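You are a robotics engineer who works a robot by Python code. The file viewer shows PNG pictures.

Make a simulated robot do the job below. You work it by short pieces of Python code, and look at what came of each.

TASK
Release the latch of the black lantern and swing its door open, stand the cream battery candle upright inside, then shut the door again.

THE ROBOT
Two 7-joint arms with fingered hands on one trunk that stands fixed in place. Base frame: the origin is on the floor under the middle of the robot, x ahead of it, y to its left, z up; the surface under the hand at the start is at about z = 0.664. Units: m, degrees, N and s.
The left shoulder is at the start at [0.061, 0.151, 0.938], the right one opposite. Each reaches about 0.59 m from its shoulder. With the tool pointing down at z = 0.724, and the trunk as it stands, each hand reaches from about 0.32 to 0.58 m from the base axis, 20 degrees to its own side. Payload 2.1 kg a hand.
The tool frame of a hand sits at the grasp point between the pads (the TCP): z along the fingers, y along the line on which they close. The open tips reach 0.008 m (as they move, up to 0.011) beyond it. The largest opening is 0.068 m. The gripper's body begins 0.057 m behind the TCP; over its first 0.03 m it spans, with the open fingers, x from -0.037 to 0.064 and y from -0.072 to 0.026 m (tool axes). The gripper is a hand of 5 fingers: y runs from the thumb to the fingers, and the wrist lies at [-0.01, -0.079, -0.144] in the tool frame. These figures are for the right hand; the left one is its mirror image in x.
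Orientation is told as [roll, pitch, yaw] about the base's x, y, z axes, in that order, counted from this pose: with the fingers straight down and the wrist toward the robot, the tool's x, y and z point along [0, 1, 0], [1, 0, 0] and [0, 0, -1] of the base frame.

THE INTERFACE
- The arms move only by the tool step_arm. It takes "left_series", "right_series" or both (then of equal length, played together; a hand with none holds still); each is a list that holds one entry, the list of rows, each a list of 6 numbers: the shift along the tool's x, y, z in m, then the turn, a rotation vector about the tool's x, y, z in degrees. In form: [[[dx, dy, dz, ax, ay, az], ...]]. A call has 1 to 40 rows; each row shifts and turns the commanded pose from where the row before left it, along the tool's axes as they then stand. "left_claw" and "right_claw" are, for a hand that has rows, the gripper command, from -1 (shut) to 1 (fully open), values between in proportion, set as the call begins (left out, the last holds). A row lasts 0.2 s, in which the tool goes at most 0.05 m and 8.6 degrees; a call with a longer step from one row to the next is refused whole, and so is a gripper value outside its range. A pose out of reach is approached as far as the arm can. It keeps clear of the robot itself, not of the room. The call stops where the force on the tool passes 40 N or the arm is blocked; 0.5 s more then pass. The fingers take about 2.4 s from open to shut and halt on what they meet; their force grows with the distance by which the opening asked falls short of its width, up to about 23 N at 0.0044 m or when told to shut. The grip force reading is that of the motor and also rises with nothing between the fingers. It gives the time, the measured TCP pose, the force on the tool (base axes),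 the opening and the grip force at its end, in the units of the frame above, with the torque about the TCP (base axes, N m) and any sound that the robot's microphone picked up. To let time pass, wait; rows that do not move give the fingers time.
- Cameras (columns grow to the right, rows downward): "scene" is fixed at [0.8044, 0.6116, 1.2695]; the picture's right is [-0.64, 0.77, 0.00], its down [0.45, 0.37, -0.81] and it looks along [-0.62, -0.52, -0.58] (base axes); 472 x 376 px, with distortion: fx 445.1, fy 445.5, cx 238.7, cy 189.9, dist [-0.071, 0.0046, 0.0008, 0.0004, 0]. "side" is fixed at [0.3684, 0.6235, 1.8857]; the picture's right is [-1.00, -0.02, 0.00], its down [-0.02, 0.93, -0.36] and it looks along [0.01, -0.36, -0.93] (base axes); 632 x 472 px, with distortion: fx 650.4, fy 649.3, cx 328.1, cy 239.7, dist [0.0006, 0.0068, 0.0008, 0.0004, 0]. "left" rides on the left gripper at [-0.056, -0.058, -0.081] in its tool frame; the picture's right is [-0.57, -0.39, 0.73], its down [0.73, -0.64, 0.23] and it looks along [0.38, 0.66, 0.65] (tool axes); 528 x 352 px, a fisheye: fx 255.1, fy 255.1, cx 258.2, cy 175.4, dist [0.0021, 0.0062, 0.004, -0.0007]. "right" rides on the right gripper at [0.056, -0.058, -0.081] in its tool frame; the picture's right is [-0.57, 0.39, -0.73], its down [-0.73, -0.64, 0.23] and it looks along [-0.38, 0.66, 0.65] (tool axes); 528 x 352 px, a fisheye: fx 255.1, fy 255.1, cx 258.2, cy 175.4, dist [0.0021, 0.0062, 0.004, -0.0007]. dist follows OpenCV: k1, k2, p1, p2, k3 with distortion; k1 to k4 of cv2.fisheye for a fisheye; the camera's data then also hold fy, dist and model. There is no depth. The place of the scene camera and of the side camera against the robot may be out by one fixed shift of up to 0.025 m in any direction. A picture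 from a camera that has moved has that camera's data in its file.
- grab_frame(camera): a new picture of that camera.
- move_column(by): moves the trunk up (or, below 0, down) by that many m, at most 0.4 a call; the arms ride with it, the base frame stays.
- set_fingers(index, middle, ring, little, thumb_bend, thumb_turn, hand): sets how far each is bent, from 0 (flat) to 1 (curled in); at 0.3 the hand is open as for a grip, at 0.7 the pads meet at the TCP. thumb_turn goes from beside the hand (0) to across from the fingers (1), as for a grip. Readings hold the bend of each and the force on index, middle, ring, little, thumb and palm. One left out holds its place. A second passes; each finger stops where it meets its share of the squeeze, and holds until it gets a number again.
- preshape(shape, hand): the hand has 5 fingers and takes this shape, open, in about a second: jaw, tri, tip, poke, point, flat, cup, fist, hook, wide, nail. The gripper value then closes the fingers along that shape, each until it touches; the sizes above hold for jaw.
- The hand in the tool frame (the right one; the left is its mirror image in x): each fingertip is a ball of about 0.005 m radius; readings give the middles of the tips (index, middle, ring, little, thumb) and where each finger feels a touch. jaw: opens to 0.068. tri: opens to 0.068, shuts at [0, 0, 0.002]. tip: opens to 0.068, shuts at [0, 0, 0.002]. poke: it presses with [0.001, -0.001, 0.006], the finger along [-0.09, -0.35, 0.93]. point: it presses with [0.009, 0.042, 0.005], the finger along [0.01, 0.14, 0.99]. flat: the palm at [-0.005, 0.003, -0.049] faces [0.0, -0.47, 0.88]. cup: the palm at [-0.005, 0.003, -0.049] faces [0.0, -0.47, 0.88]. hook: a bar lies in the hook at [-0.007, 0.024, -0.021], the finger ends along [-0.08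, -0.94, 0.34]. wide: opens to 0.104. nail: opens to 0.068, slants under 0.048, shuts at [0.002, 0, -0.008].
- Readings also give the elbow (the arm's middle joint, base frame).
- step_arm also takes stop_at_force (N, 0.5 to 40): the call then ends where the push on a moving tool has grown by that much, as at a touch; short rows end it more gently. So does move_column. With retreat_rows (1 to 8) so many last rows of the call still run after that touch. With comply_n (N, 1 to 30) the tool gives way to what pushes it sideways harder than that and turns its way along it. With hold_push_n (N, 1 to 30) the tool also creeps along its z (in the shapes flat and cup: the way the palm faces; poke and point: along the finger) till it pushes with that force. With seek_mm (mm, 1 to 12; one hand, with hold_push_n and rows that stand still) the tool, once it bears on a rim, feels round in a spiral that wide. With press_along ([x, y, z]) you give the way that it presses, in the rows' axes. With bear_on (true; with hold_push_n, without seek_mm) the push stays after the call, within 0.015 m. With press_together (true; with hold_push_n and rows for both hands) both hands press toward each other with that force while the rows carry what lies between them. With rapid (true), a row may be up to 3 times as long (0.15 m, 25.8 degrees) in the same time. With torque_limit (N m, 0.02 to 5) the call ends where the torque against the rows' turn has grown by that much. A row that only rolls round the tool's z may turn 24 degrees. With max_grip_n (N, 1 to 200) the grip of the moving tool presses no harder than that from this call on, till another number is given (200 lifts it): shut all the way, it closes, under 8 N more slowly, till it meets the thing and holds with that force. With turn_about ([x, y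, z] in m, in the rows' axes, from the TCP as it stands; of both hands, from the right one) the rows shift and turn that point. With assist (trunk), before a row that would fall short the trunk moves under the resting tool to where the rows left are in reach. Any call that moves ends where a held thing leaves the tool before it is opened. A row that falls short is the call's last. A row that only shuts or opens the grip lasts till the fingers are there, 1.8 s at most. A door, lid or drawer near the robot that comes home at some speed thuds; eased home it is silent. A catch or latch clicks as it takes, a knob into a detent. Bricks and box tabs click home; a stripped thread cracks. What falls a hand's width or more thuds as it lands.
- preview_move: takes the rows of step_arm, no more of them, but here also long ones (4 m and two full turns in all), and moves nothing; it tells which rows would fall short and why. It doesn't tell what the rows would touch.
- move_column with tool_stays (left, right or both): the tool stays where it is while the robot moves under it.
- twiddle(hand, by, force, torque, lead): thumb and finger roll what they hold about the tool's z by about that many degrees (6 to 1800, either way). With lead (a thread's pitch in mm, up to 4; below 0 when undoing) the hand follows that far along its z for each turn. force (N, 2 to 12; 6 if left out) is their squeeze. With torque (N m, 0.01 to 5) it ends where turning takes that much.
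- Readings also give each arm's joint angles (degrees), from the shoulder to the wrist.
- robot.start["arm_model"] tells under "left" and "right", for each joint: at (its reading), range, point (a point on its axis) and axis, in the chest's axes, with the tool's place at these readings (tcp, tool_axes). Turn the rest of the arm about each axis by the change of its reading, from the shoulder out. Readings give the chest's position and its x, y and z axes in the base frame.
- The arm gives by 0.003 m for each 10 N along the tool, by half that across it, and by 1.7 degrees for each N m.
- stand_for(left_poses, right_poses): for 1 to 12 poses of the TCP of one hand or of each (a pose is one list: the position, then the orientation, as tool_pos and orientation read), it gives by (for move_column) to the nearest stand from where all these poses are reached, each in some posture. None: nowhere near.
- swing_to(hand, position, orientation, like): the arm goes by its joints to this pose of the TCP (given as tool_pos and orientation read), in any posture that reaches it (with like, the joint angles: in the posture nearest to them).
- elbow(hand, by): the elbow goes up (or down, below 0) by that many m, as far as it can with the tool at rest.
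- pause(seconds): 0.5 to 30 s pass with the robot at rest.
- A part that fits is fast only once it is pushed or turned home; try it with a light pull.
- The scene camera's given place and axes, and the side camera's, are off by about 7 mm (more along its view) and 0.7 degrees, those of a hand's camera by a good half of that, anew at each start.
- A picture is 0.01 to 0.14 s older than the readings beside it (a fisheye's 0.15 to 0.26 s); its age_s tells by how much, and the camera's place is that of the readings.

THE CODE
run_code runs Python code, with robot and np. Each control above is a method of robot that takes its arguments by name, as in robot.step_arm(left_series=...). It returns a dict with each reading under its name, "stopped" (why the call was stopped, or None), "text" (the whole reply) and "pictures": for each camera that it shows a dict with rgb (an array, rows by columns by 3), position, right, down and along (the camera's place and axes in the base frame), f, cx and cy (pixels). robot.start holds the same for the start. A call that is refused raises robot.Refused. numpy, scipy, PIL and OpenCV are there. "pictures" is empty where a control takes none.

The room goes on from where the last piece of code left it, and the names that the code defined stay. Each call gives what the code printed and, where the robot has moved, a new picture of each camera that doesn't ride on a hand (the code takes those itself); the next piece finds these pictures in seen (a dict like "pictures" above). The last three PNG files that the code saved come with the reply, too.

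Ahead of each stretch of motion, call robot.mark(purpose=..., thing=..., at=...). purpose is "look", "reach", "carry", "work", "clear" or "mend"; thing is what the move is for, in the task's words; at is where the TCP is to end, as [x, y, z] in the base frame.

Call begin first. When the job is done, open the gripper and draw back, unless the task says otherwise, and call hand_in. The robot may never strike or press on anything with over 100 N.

Request:
begin()

```text
The code runs in /workdir/runs/start0.
clock: 0.0
left_tool_pos: [0.2296, 0.3373, 0.9309]
left_orientation: [0.1, 0.1, -0.1]
left_contact_force: [0.0, -0.2, -0.1]
left_ft_torque: [-0.02, -0.02, 0.0]
left_width: 0.0676
left_finger_force: 0.1
left_shape: jaw
left_bend: [0.3, 0.3, 0.3, 0.3, 0.3, 0.97]
left_finger forces: [0.0, 0.0, 0.1, 0.0, 0.1, 0.0]
left_fingertips: [[-0.0033, 0.0383, 0.002], [0.0074, 0.0391, 0.0028], [0.0177, 0.0394, -0.0002], [0.0283, 0.0371, -0.0123], [-0.0004, -0.0393, 0.001]]
left_joint angles: [-40.8, 72.4, 104.8, 120.0, 97.8, -104.3, 13.1]
left_elbow: [0.0237, 0.368, 0.9142]
right_tool_pos: [0.3459, 0.0388, 0.9063]
right_orientation: [-0.1, 0.1, -0.1]
right_contact_force: [0.1, 0.4, -0.6]
right_ft_torque: [-0.01, -0.01, -0.01]
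right_width: 0.0676
right_finger_force: 0.0
right_shape: jaw
right_bend: [0.3, 0.3, 0.3, 0.3, 0.3, 0.97]
right_finger forces: [0.1, 0.0, 0.0, 0.0, 0.0, 0.0]
right_fingertips: [[0.004, 0.0381, 0.002], [-0.0074, 0.0384, 0.0032], [-0.0181, 0.0387, -0.0005], [-0.0274, 0.037, -0.0112], [0.0002, -0.0388, 0.0005]]
right_joint angles: [119.0, 12.2, -78.8, 106.8, -105.6, 101.7, -88.7]
right_elbow: [0.2655, -0.1719, 1.0142]
trunk travel left (down, up): [-0.18, 0.723]
chest position: [0.0447, 0.0023, 0.9416]
chest axes: [[0.9826, -0.0006, -0.1856], [0.0002, 1.0, -0.0021], [0.1856, 0.002, 0.9826]]
at 0 s; pictures: scene, side
```

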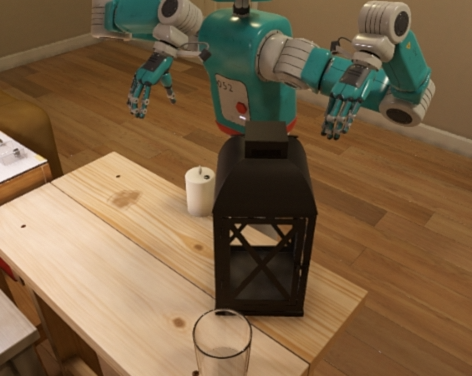

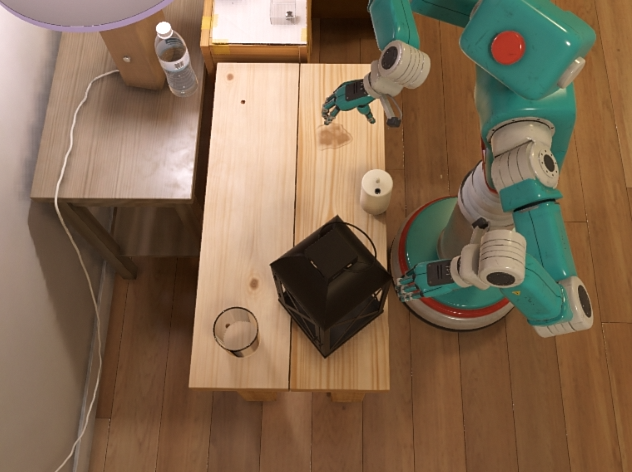

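```python
from PIL import Image
import cv2, json
print({k:v for k,v in robot.start.items() if k not in ('pictures','text')})
P={}
for c in ['scene','side','left','right']:
    r=robot.grab_frame(camera=c)
    P[c]=r['pictures'][c]
    print(c,{k:v for k,v in P[c].items() if k!='rgb'})
def save(p,name,s=2,box=None,gam=1.0):
    a=p['rgb'] if isinstance(p,dict) else p
    if gam!=1: a=(255*(a/255.)**gam).astype(np.uint8)
    im=Image.fromarray(a)
    if box: im=im.crop(box)
    im.resize((int(im.width*s),int(im.height*s)),Image.BICUBIC).save(name)
save(P['left'],'l.png',2,gam=0.7);save(P['right'],'r.png',2,gam=0.7);save(P['scene'],'s.png',4,box=(160,100,360,340),gam=0.55)
```

```text
{'stopped': None, 'clock': 0.0, 'left_tool_pos': [0.2296, 0.3373, 0.9309], 'left_orientation': [0.1, 0.1, -0.1], 'left_contact_force': [0.0, -0.2, -0.1], 'left_ft_torque': [-0.02, -0.02, 0.0], 'left_width': 0.0676, 'left_finger_force': 0.1, 'left_shape': 'jaw', 'left_bend': [0.3, 0.3, 0.3, 0.3, 0.3, 0.97], 'left_finger forces': [0.0, 0.0, 0.1, 0.0, 0.1, 0.0], 'left_fingertips': [[-0.0033, 0.0383, 0.002], [0.0074, 0.0391, 0.0028], [0.0177, 0.0394, -0.0002], [0.0283, 0.0371, -0.0123], [-0.0004, -0.0393, 0.001]], 'left_joint angles': [-40.8, 72.4, 104.8, 120.0, 97.8, -104.3, 13.1], 'left_elbow': [0.0237, 0.368, 0.9142], 'right_tool_pos': [0.3459, 0.0388, 0.9063], 'right_orientation': [-0.1, 0.1, -0.1], 'right_contact_force': [0.1, 0.4, -0.6], 'right_ft_torque': [-0.01, -0.01, -0.01], 'right_width': 0.0676, 'right_finger_force': 0.0, 'right_shape': 'jaw', 'right_bend': [0.3, 0.3, 0.3, 0.3, 0.3, 0.97], 'right_finger forces': [0.1, 0.0, 0.0, 0.0, 0.0, 0.0], 'right_fingertips': [[0.004, 0.0381, 0.002], [-0.0074, 0.0384, 0.0032], [-0.0181, 0.0387, -0.0005], [-0.0274, 0.037, -0.0112], [0.0002, -0.0388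, 0.0005]], 'right_joint angles': [119.0, 12.2, -78.8, 106.8, -105.6, 101.7, -88.7], 'right_elbow': [0.2655, -0.1719, 1.0142], 'trunk travel left (down, up)': [-0.18, 0.723], 'chest position': [0.0447, 0.0023, 0.9416], 'chest axes': [[0.9826, -0.0006, -0.1856], [0.0002, 1.0, -0.0021], [0.1856, 0.002, 0.9826]], 'arm_model': {'left': {'at': [-40.84, 72.36, 104.84, 119.99, 97.8, -104.34, 13.13], 'range': [[-66.0, 170.0], [-23.0, 147.0], [-147.0, 147.0], [2.0, 144.0], [-164.0, 164.0], [-115.0, 115.0], [-172.0, 172.0]], 'point': [[0.0163, 0.0897, -0.0001], [0.0163, 0.1489, 0.0001], [0.0033, 0.2114, -0.0149], [-0.0166, 0.3645, -0.0278], [0.0132, 0.3747, 0.034], [0.0748, 0.3439, 0.1525], [0.1156, 0.3441, 0.1156]], 'axis': [[0.0004, -1.0, -0.0021], [0.7591, 0.0016, -0.6509], [0.1977, -0.9534, 0.2281], [0.8926, 0.0789, -0.4438], [-0.4497, 0.2242, -0.8646], [-0.1521, -0.9731, -0.1732], [-0.7414, -0.0036, 0.6711]], 'slides': [False, False, False, False, False, False, False], 'tcp': [0.1797, 0.3347, 0.0261], 'tool_axes': [[-0.0004, 1.0, 0.0049], [0.9821, -0.0005, 0.1882], [0.1882, 0.0049, -0.9821]]}, 'right': {'at': [119.04, 12.16, -78.83, 106.78, -105.65, 101.68, -88.67], 'range': [[-66.0, 170.0], [-23.0, 147.0], [-147.0, 147.0], [2.0, 144.0], [-164.0, 164.0], [-115.0, 115.0], [-172.0, 172.0]], 'point': [[0.0163, -0.0936, -0.0004], [0.0164, -0.1528, -0.0006], [0.0722, -0.1667, 0.0307], [0.2048, -0.1746, 0.1106], [0.2155, -0.1096, 0.1321], [0.1929, 0.0246, 0.1489], [0.2337, 0.0247, 0.112]], 'axis': [[0.0004, -1.0, -0.0021], [0.4888, 0.002, -0.8724], [0.8529, -0.2112, 0.4775], [-0.5151, -0.1912, 0.8355], [-0.1647, 0.9787, 0.1225], [-0.6711, -0.0201, -0.7411], [0.7413, 0.0019, -0.6712]], 'slides': [False, False, False, False, False, False, False], 'tcp': [0.2978, 0.0348, 0.0226], 'tool_axes':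 [[0.0007, 1.0, 0.0036], [0.9822, -0.0014, 0.188], [0.188, 0.0034, -0.9822]]}}}
scene {'position': array([0.8044, 0.6116, 1.2695]), 'right': array([-0.6423,  0.7665,  0.    ]), 'down': array([ 0.4466,  0.3742, -0.8127]), 'along': array([-0.6229, -0.522 , -0.5827]), 'f': 445.1, 'cx': 238.7, 'cy': 189.9, 'fy': 445.5, 'dist': array([-0.071 ,  0.0046,  0.0008,  0.0004,  0.    ]), 'model': 'radial', 'age_s': 0.041}
side {'position': array([0.3684, 0.6235, 1.8857]), 'right': array([-0.9998, -0.0178,  0.    ]), 'down': array([-0.0166,  0.932 , -0.362 ]), 'along': array([ 0.0064, -0.3619, -0.9322]), 'f': 650.4, 'cx': 328.1, 'cy': 239.7, 'fy': 649.3, 'dist': array([0.0006, 0.0068, 0.0008, 0.0004, 0.    ]), 'model': 'radial', 'age_s': 0.043}
left {'position': array([0.1707, 0.2842, 1.0119]), 'right': array([-0.3879, -0.5661, -0.7273]), 'down': array([-0.6399,  0.7334, -0.2295]), 'along': array([ 0.6633,  0.3763, -0.6468]), 'f': 255.1, 'cx': 258.2, 'cy': 175.4, 'fy': 255.1, 'dist': array([ 0.0021,  0.0062,  0.004 , -0.0007]), 'model': 'fisheye', 'age_s': 0.211}
right {'position': array([0.2868, 0.0938, 0.9861]), 'right': array([ 0.3876, -0.5664,  0.7272]), 'down': array([-0.6426, -0.7317, -0.2274]), 'along': array([ 0.6609, -0.3792, -0.6476]), 'f': 255.1, 'cx': 258.2, 'cy': 175.4, 'fy': 255.1, 'dist': array([ 0.0021,  0.0062,  0.004 , -0.0007]), 'model': 'fisheye', 'age_s': 0.215}
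at 0 s; pictures: l.png, r.png, s.png
```

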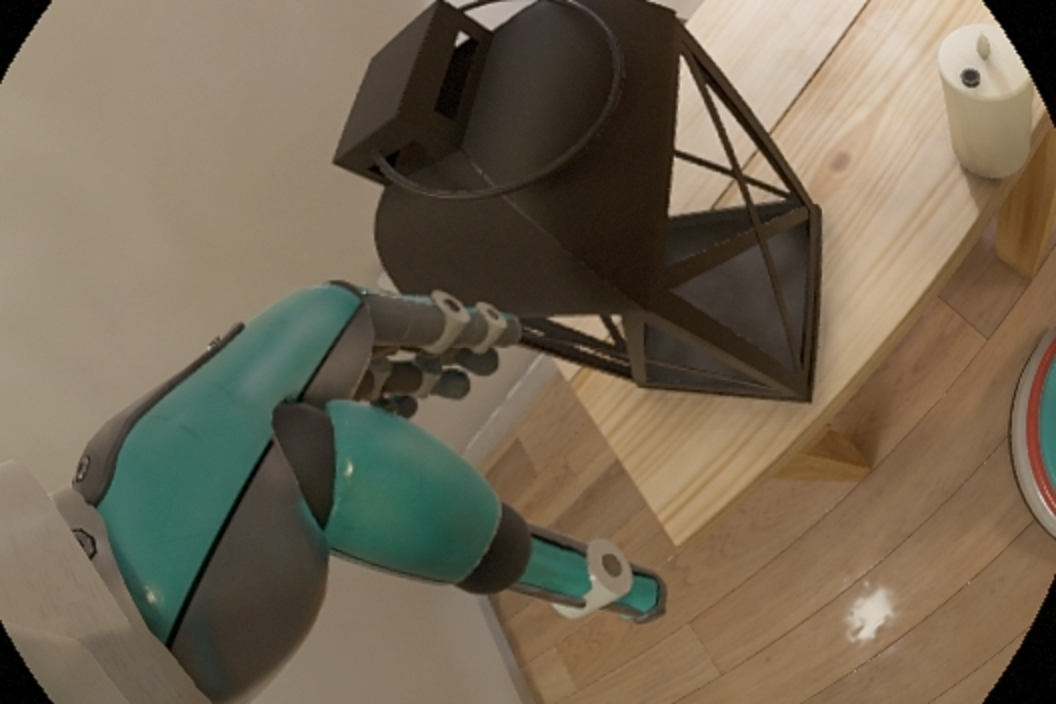

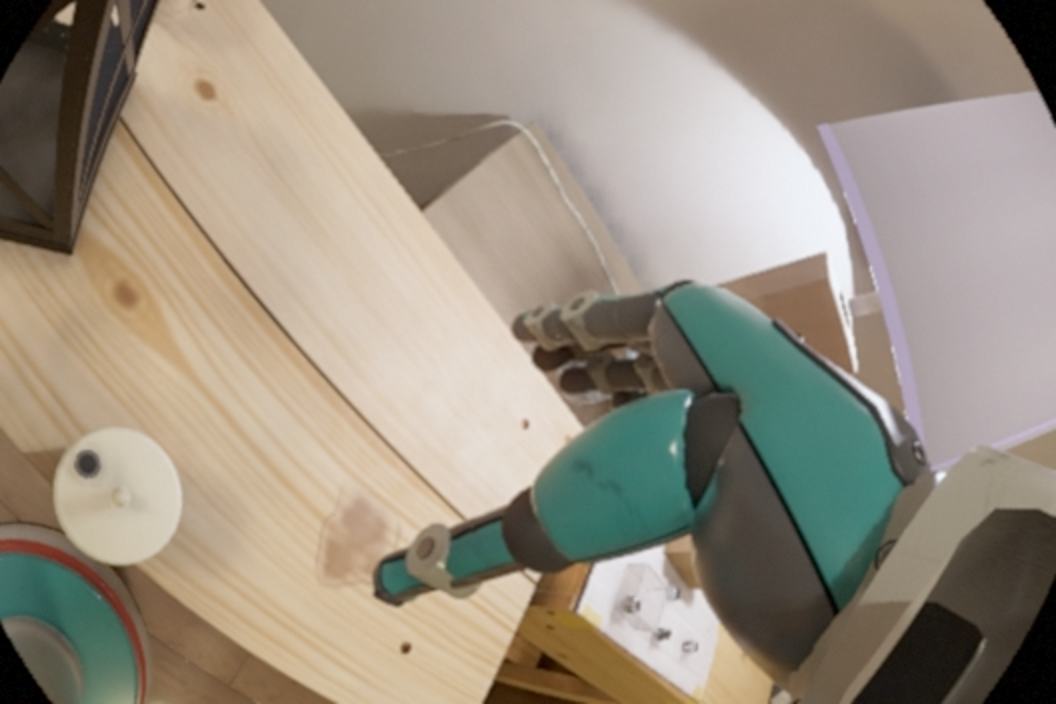

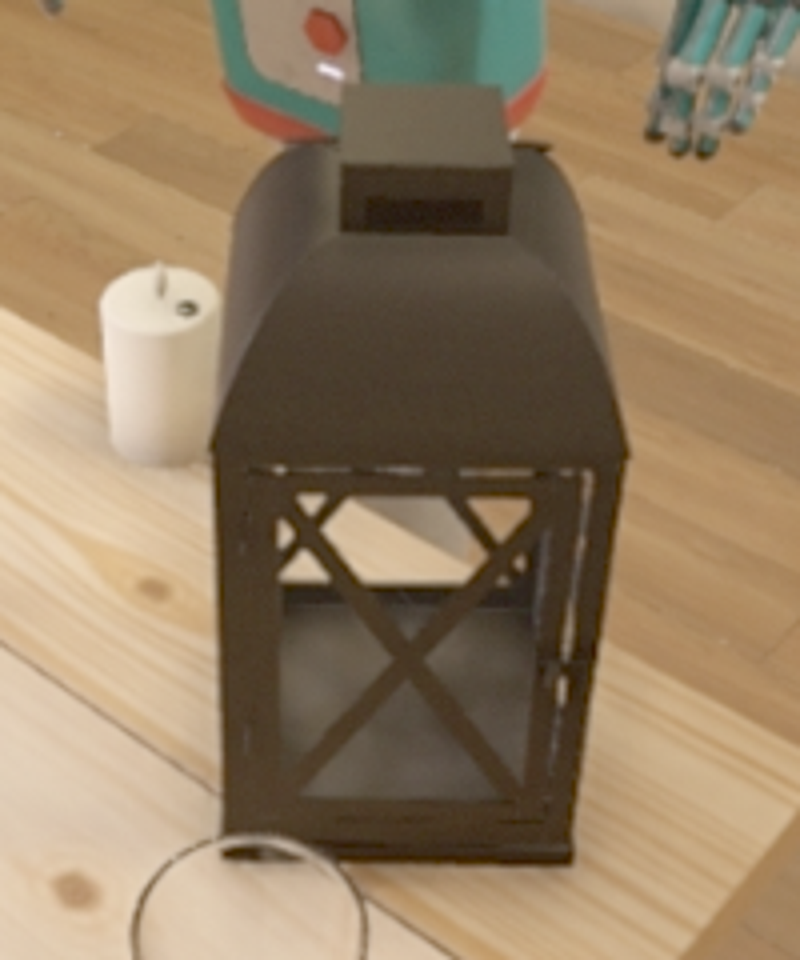

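```python
def avg(c,n=12):
    fs=[robot.grab_frame(camera=c)['pictures'][c] for _ in range(n)]
    p=dict(fs[-1]); p['f32']=np.mean([f['rgb'].astype(np.float32) for f in fs],0); p['rgb']=p['f32'].round().astype(np.uint8)
    return p
def save(p,name,s=2,box=None,gam=1.0,gain=1.0):
    a=(p['f32'] if 'f32' in p else p['rgb']) if isinstance(p,dict) else p
    a=a.astype(np.float32)
    if box: a=a[box[1]:box[3],box[0]:box[2]]
    a=cv2.resize(a,None,fx=s,fy=s,interpolation=cv2.INTER_CUBIC)
    a=(255*np.clip(a*gain/255.,0,1)**gam).astype(np.uint8)
    Image.fromarray(a).save(name)
    return a
A0={c:avg(c) for c in ['scene','side','left','right']}
save(A0['scene'],'s.png',8,box=(205,200,325,325),gam=0.7,gain=3)
save(A0['side'],'d.png',6,box=(255,205,405,370),gam=0.7,gain=3)
save(A0['left'],'l.png',5,box=(240,0,430,215),gam=0.7,gain=2)
print(robot.grab_frame(camera='left')['text'])
```

```text
taken
at 0 s; pictures: s.png, d.png, l.png
```

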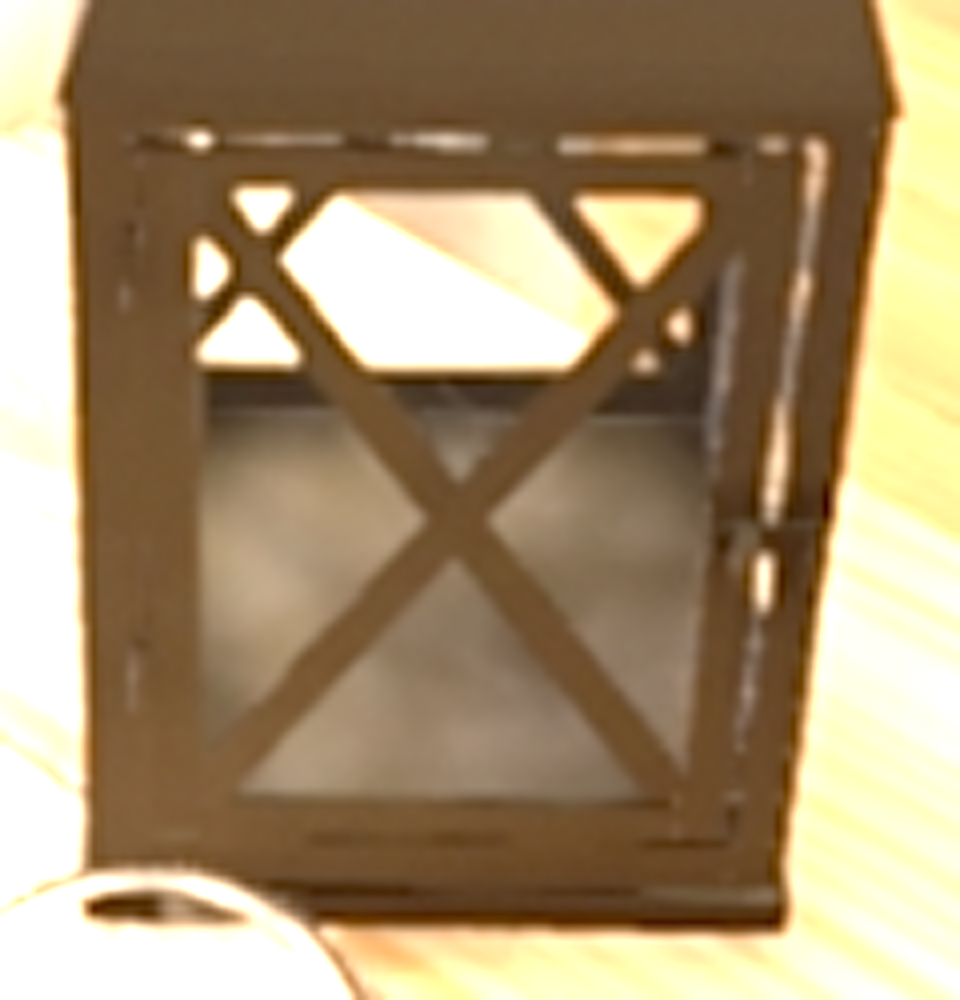

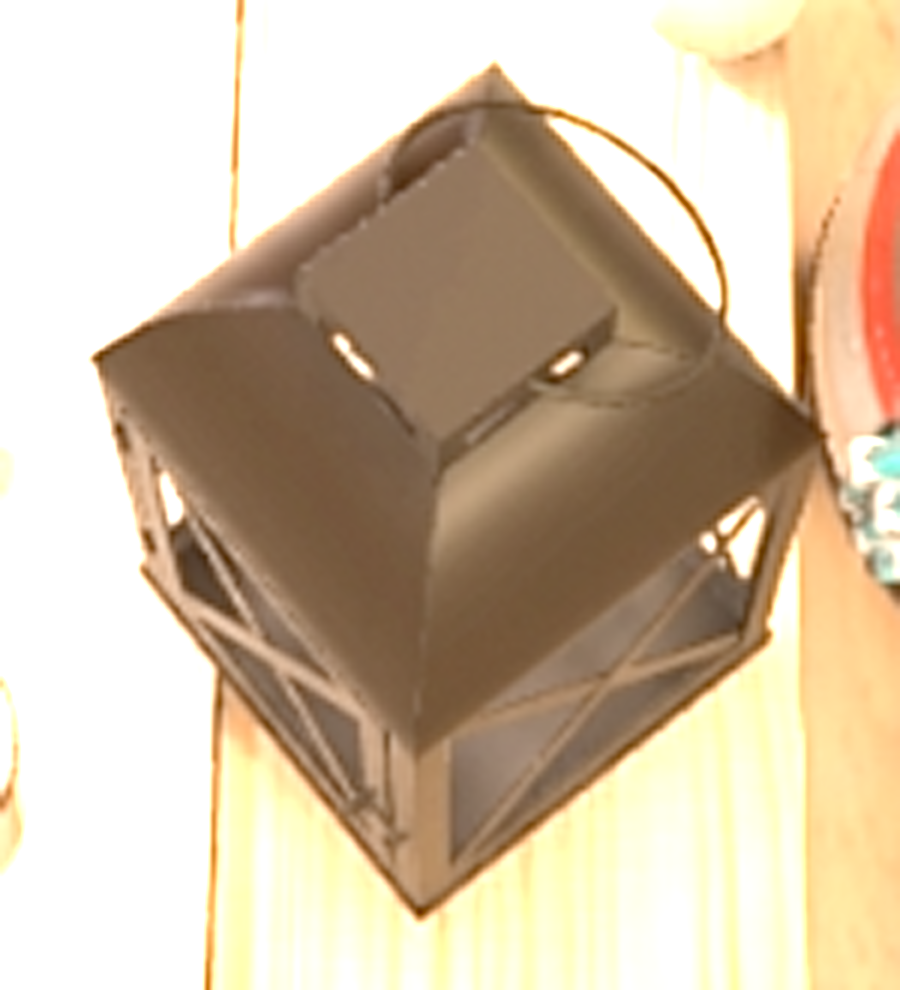

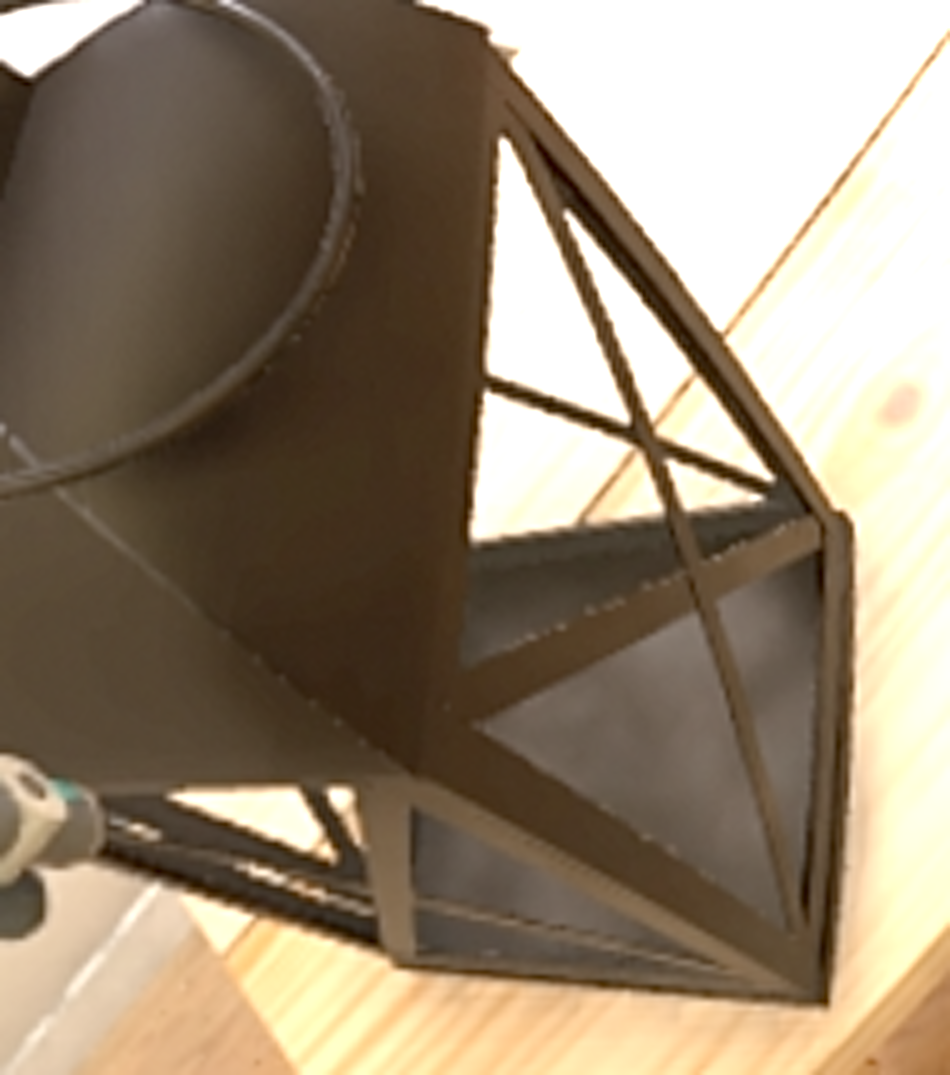

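```python
from scipy.spatial.transform import Rotation as Rot
from scipy.optimize import least_squares
np.set_printoptions(precision=4,suppress=True,linewidth=160)
def K(p): return np.array([[p['f'],0,p['cx']],[0,p['fy'],p['cy']],[0,0,1.]])
def Rc(p):
    R=np.array([p['right'],p['down'],p['along']],float).T
    u,s,v=np.linalg.svd(R); return u@v
def ray(p,uv):
    pt=np.array(uv,float).reshape(1,1,2)
    if p['model']=='fisheye':
        d=np.array([(uv[0]-p['cx'])/p['f'],(uv[1]-p['cy'])/p['fy']]); td=np.linalg.norm(d); th=td; k=p['dist']
        for _ in range(20): th=td/(1+k[0]*th**2+k[1]*th**4+k[2]*th**6+k[3]*th**8)
        v=np.r_[d/max(td,1e-9)*np.sin(th),np.cos(th)]
    else:
        n=cv2.undistortPoints(pt,K(p),np.array(p['dist'],float)).ravel(); v=np.r_[n,1]
    v=Rc(p)@v
    return np.array(p['position'],float),v/np.linalg.norm(v)
def proj(p,X):
    X=np.atleast_2d(np.array(X,float)); c=(X-p['position'])@Rc(p); k=p['dist']
    if p['model']=='fisheye':
        r=np.hypot(c[:,0],c[:,1]); th=np.arctan2(r,c[:,2]); td=th*(1+k[0]*th**2+k[1]*th**4+k[2]*th**6+k[3]*th**8)
        return np.c_[p['cx']+p['f']*td*c[:,0]/r,p['cy']+p['fy']*td*c[:,1]/r]
    return cv2.projectPoints(c,np.zeros(3),np.zeros(3),K(p),np.array(k,float))[0].reshape(-1,2)
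def onz(p,uv,z):
    o,d=ray(p,uv); return o+d*(z-o[2])/d[2]
def tri(*obs):
    A=np.zeros((3,3));b=np.zeros(3);rs=[ray(p,uv) for p,uv in obs]
    for o,d in rs:
        M=np.eye(3)-np.outer(d,d);A+=M;b+=M@o
    X=np.linalg.solve(A,b)
    return X,np.array([np.linalg.norm(np.cross(X-o,d)) for o,d in rs])
def cp(uv,box,s): return ((uv[0]+.5)/s-.5+box[0],(uv[1]+.5)/s-.5+box[1])
S,D,L,R_=A0['scene'],A0['side'],A0['left'],A0['right']
s=lambda *u:(S,cp(u,(205,200),8)); d=lambda *u:(D,cp(u,(255,205),6)); l=lambda *u:(L,cp(u,(240,0),5)); r=lambda *u:(R_,cp(u,(0,0),2))
print('eave hinge',tri(s(60,98),d(93,358)))
print('eave latch',tri(s(902,110),d(418,755)))
print('eave rear-left',tri(d(826,436),l(418,775)))
print('eave rear-right',tri(d(496,63),l(487,30)))
print('base hinge',tri(s(83,918),d(140,572)))
print('base latch',tri(s(787,932),d(421,920),l(395,968)))
print('base rear-left',tri(d(773,640),l(830,1003)))
print('base rear-right',tri(l(853,520),r(72,253)))
print('latch pivot',tri(s(738,540),d(360,800)))
print('latch tip',tri(s(825,525),d(398,850)))
print('candle top', tri((S,(200,175)),(D,(377,182)),(R_,(59,248)),(L,(493,31))))
save(D,'d.png',16,box=(295,315,345,365),gam=0.8,gain=3.5)
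save(S,'s.png',16,box=(280,245,325,290),gam=0.8,gain=4.5)
save(D,'d2.png',3,box=(180,140,440,410),gam=0.8,gain=1)
```

```text
eave hinge (array([0.4679, 0.2833, 0.897 ]), array([0.0004, 0.0004]))
eave latch (array([0.3782, 0.3912, 0.8956]), array([0.0011, 0.0011]))
eave rear-left (array([0.2679, 0.3048, 0.8883]), array([0.0061, 0.0061]))
eave rear-right (array([0.3616, 0.1966, 0.8794]), array([0.008, 0.008]))
base hinge (array([0.4706, 0.2822, 0.6853]), array([0.0006, 0.0006]))
base latch (array([0.3782, 0.3943, 0.6831]), array([0.0026, 0.0024, 0.0047]))
base rear-left (array([0.2675, 0.306 , 0.6928]), array([0.0033, 0.0033]))
base rear-right (array([0.3659, 0.2011, 0.6658]), array([0.0016, 0.0016]))
latch pivot (array([0.3957, 0.3804, 0.7995]), array([0.0003, 0.0003]))
latch tip (array([0.385 , 0.3936, 0.8027]), array([0.0018, 0.0018]))
candle top (array([0.2854, 0.0799, 0.7681]), array([0.0074, 0.0092, 0.0061, 0.0147]))
at 0 s; pictures: d.png, s.png, d2.png
```

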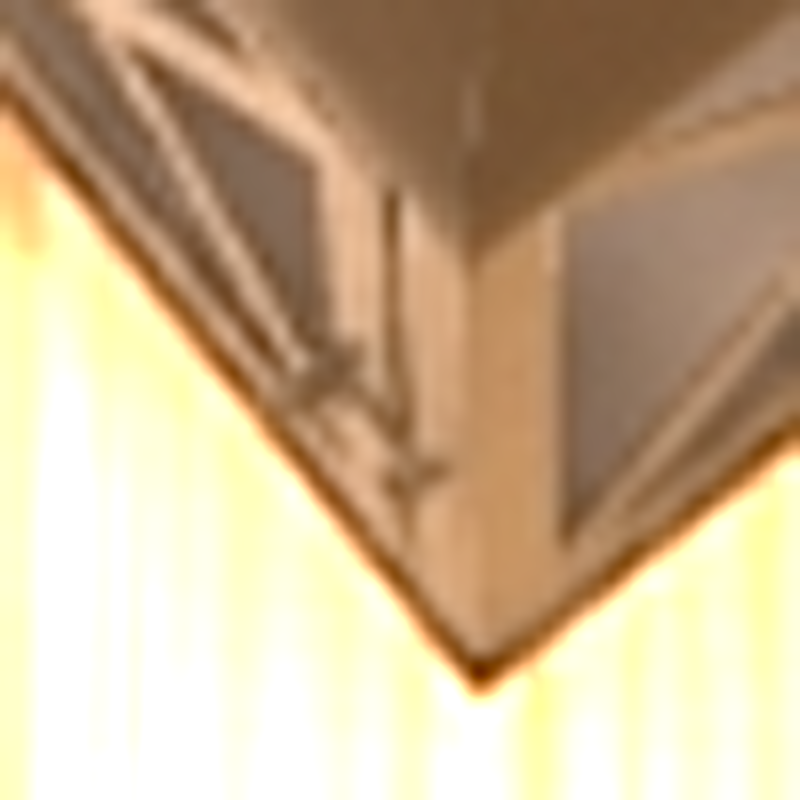

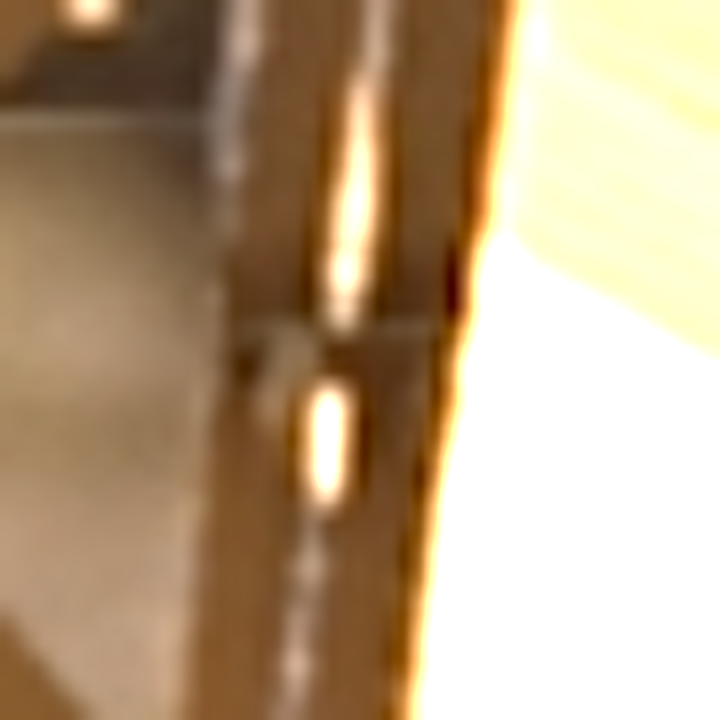

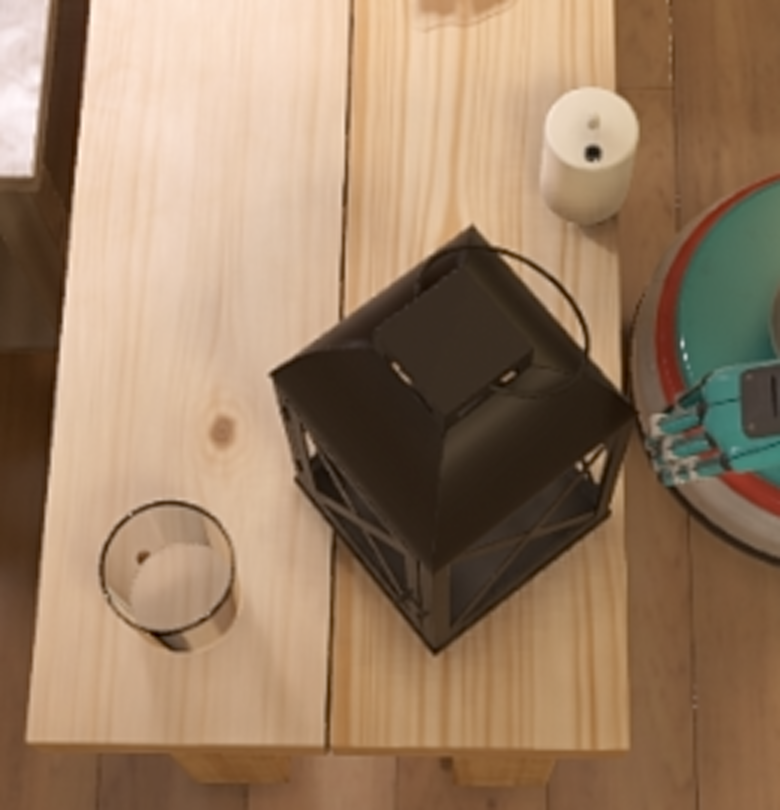

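```python
R0=np.array([[0,1,0],[1,0,0],[0,0,-1.]]).T
def o2R(o): return Rot.from_euler('xyz',o,degrees=True).as_matrix()@R0
def R2o(R): return Rot.from_matrix(R@R0.T).as_euler('xyz',degrees=True)
def mk(z,x):
    z=np.array(z,float);z/=np.linalg.norm(z);x=np.array(x,float);x=x-z*(x@z);x/=np.linalg.norm(x);return np.c_[x,np.cross(z,x),z]
def hd(a,el=0): a=np.radians(a);e=np.radians(el);return np.array([np.cos(a)*np.cos(e),np.sin(a)*np.cos(e),np.sin(e)])
for a in range(210,330,10):
    out=[]
    for el in (0,-20):
        Rr=mk(hd(a,el),[0,0,-1])
        try: q=robot.stand_for(left_poses=[[0.37,0.3,0.735,*R2o(Rr)]]); out.append({k:v for k,v in q.items() if k in('by',)})
        except Exception as e: out.append(str(e))
    print(a,out)
print(q)
def overlay(p,name,s,box,pts=(),lines=(),gam=0.8,gain=1.0):
    a=save(p,name,s,box,gam,gain).copy()
    f=lambda X:((proj(p,X)-np.array(box[:2])+.5)*s-.5)
    for X in pts:
        u=f(X)[0]; cv2.circle(a,(int(round(u[0])),int(round(u[1]))),3,(255,0,0),1)
    for A_,B_ in lines:
        u=f(np.linspace(A_,B_,20)); cv2.polylines(a,[(u*16).round().astype(np.int32)],False,(0,255,0),1,cv2.LINE_AA,4)
    Image.fromarray(a).save(name); return a
st=robot.start
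tips={h:np.array(st[h+'_tool_pos'])+np.array(st[h+'_fingertips'])@o2R(st[h+'_orientation']).T for h in('left','right')}
a1=overlay(S,'a.png',8,(120,70,185,130),tips['right']);a2=overlay(S,'a.png',8,(310,90,375,150),tips['left'])
a3=overlay(D,'a.png',8,(315,80,380,140),tips['right']);a4=overlay(D,'a.png',8,(390,255,455,315),tips['left'])
Image.fromarray(np.vstack([np.hstack([a1,a2]),np.hstack([a3,a4])])).save('a.png')
save(S,'s.png',3)
save(R_,'r.png',6,box=(0,0,130,160),gam=0.7,gain=1.5)
```

```text
210 [{'by': None}, {'by': None}]
220 [{'by': None}, {'by': None}]
230 [{'by': None}, {'by': None}]
240 [{'by': None}, {'by': None}]
250 [{'by': None}, {'by': None}]
260 [{'by': None}, {'by': -0.1}]
270 [{'by': -0.1}, {'by': -0.1}]
280 [{'by': -0.1}, {'by': -0.1}]
290 [{'by': -0.1}, {'by': -0.1}]
300 [{'by': -0.1}, {'by': 0.0}]
310 [{'by': 0.0}, {'by': 0.0}]
320 [{'by': 0.0}, {'by': 0.0}]
{'stopped': None, 'text': 'by: 0.0', 'by': 0.0, 'pictures': {}}
at 0 s; pictures: scene, side, a.png, s.png, r.png
```

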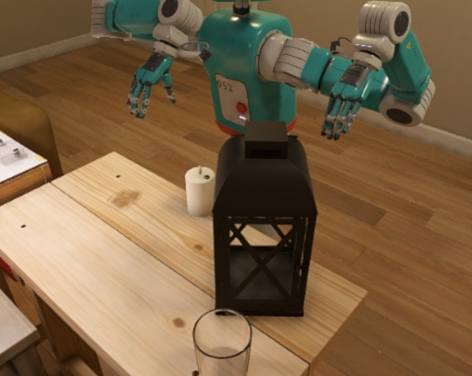

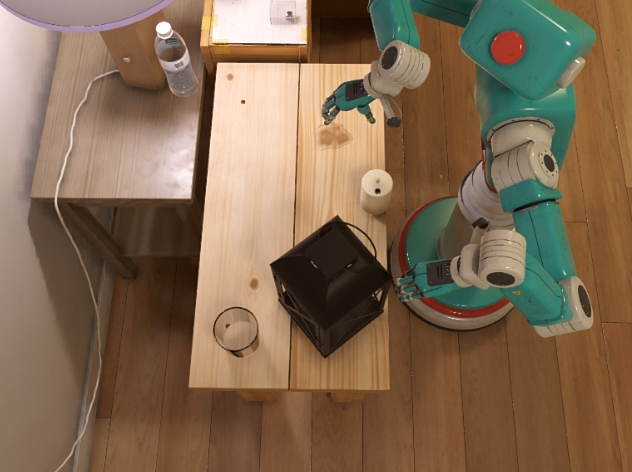

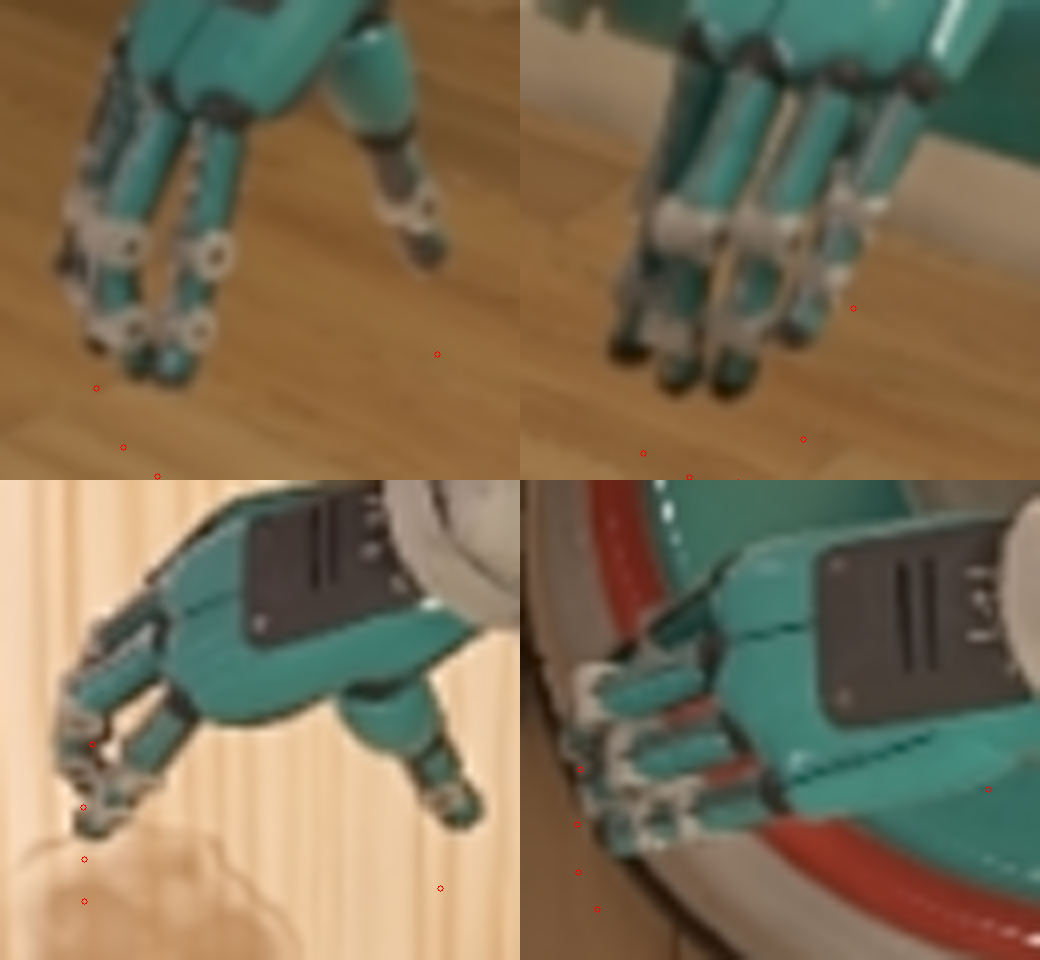

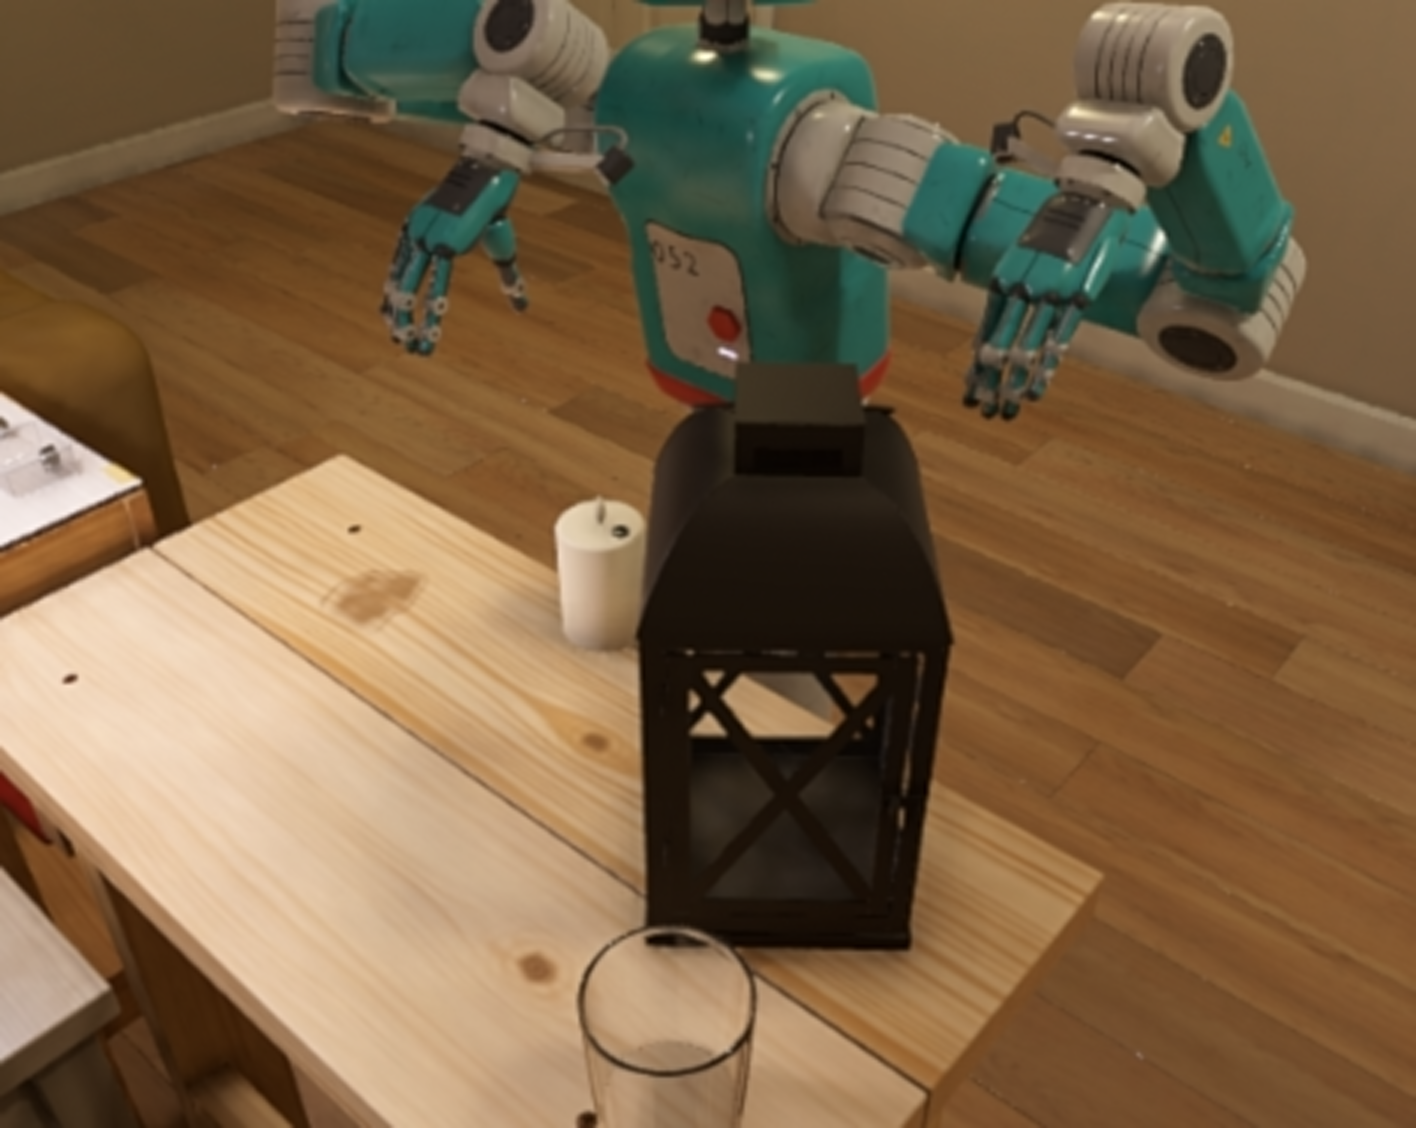

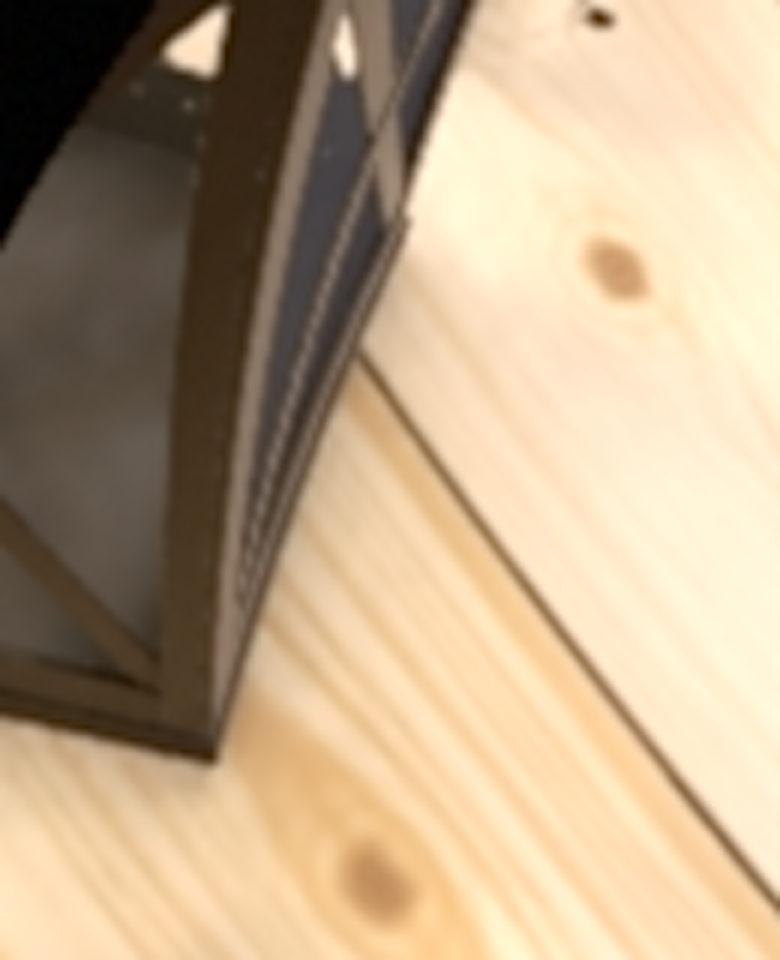

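```python
save(D,'d.png',4,box=(180,50,410,230),gam=1)
save(D,'d2.png',4,box=(180,220,410,400),gam=1)
a1=save(S,'a.png',8,(175,160,235,220));a2=save(D,'a.png',8,(345,160,405,220));a3=save(L,'a.png',5,(432,0,528,96));a4=save(R_,'a.png',5,(10,200,106,296))
Image.fromarray(np.vstack([np.hstack([a1,a2]),np.hstack([a3,a4])])).save('a.png')
```

```text
at 0 s; pictures: d.png, d2.png, a.png
```

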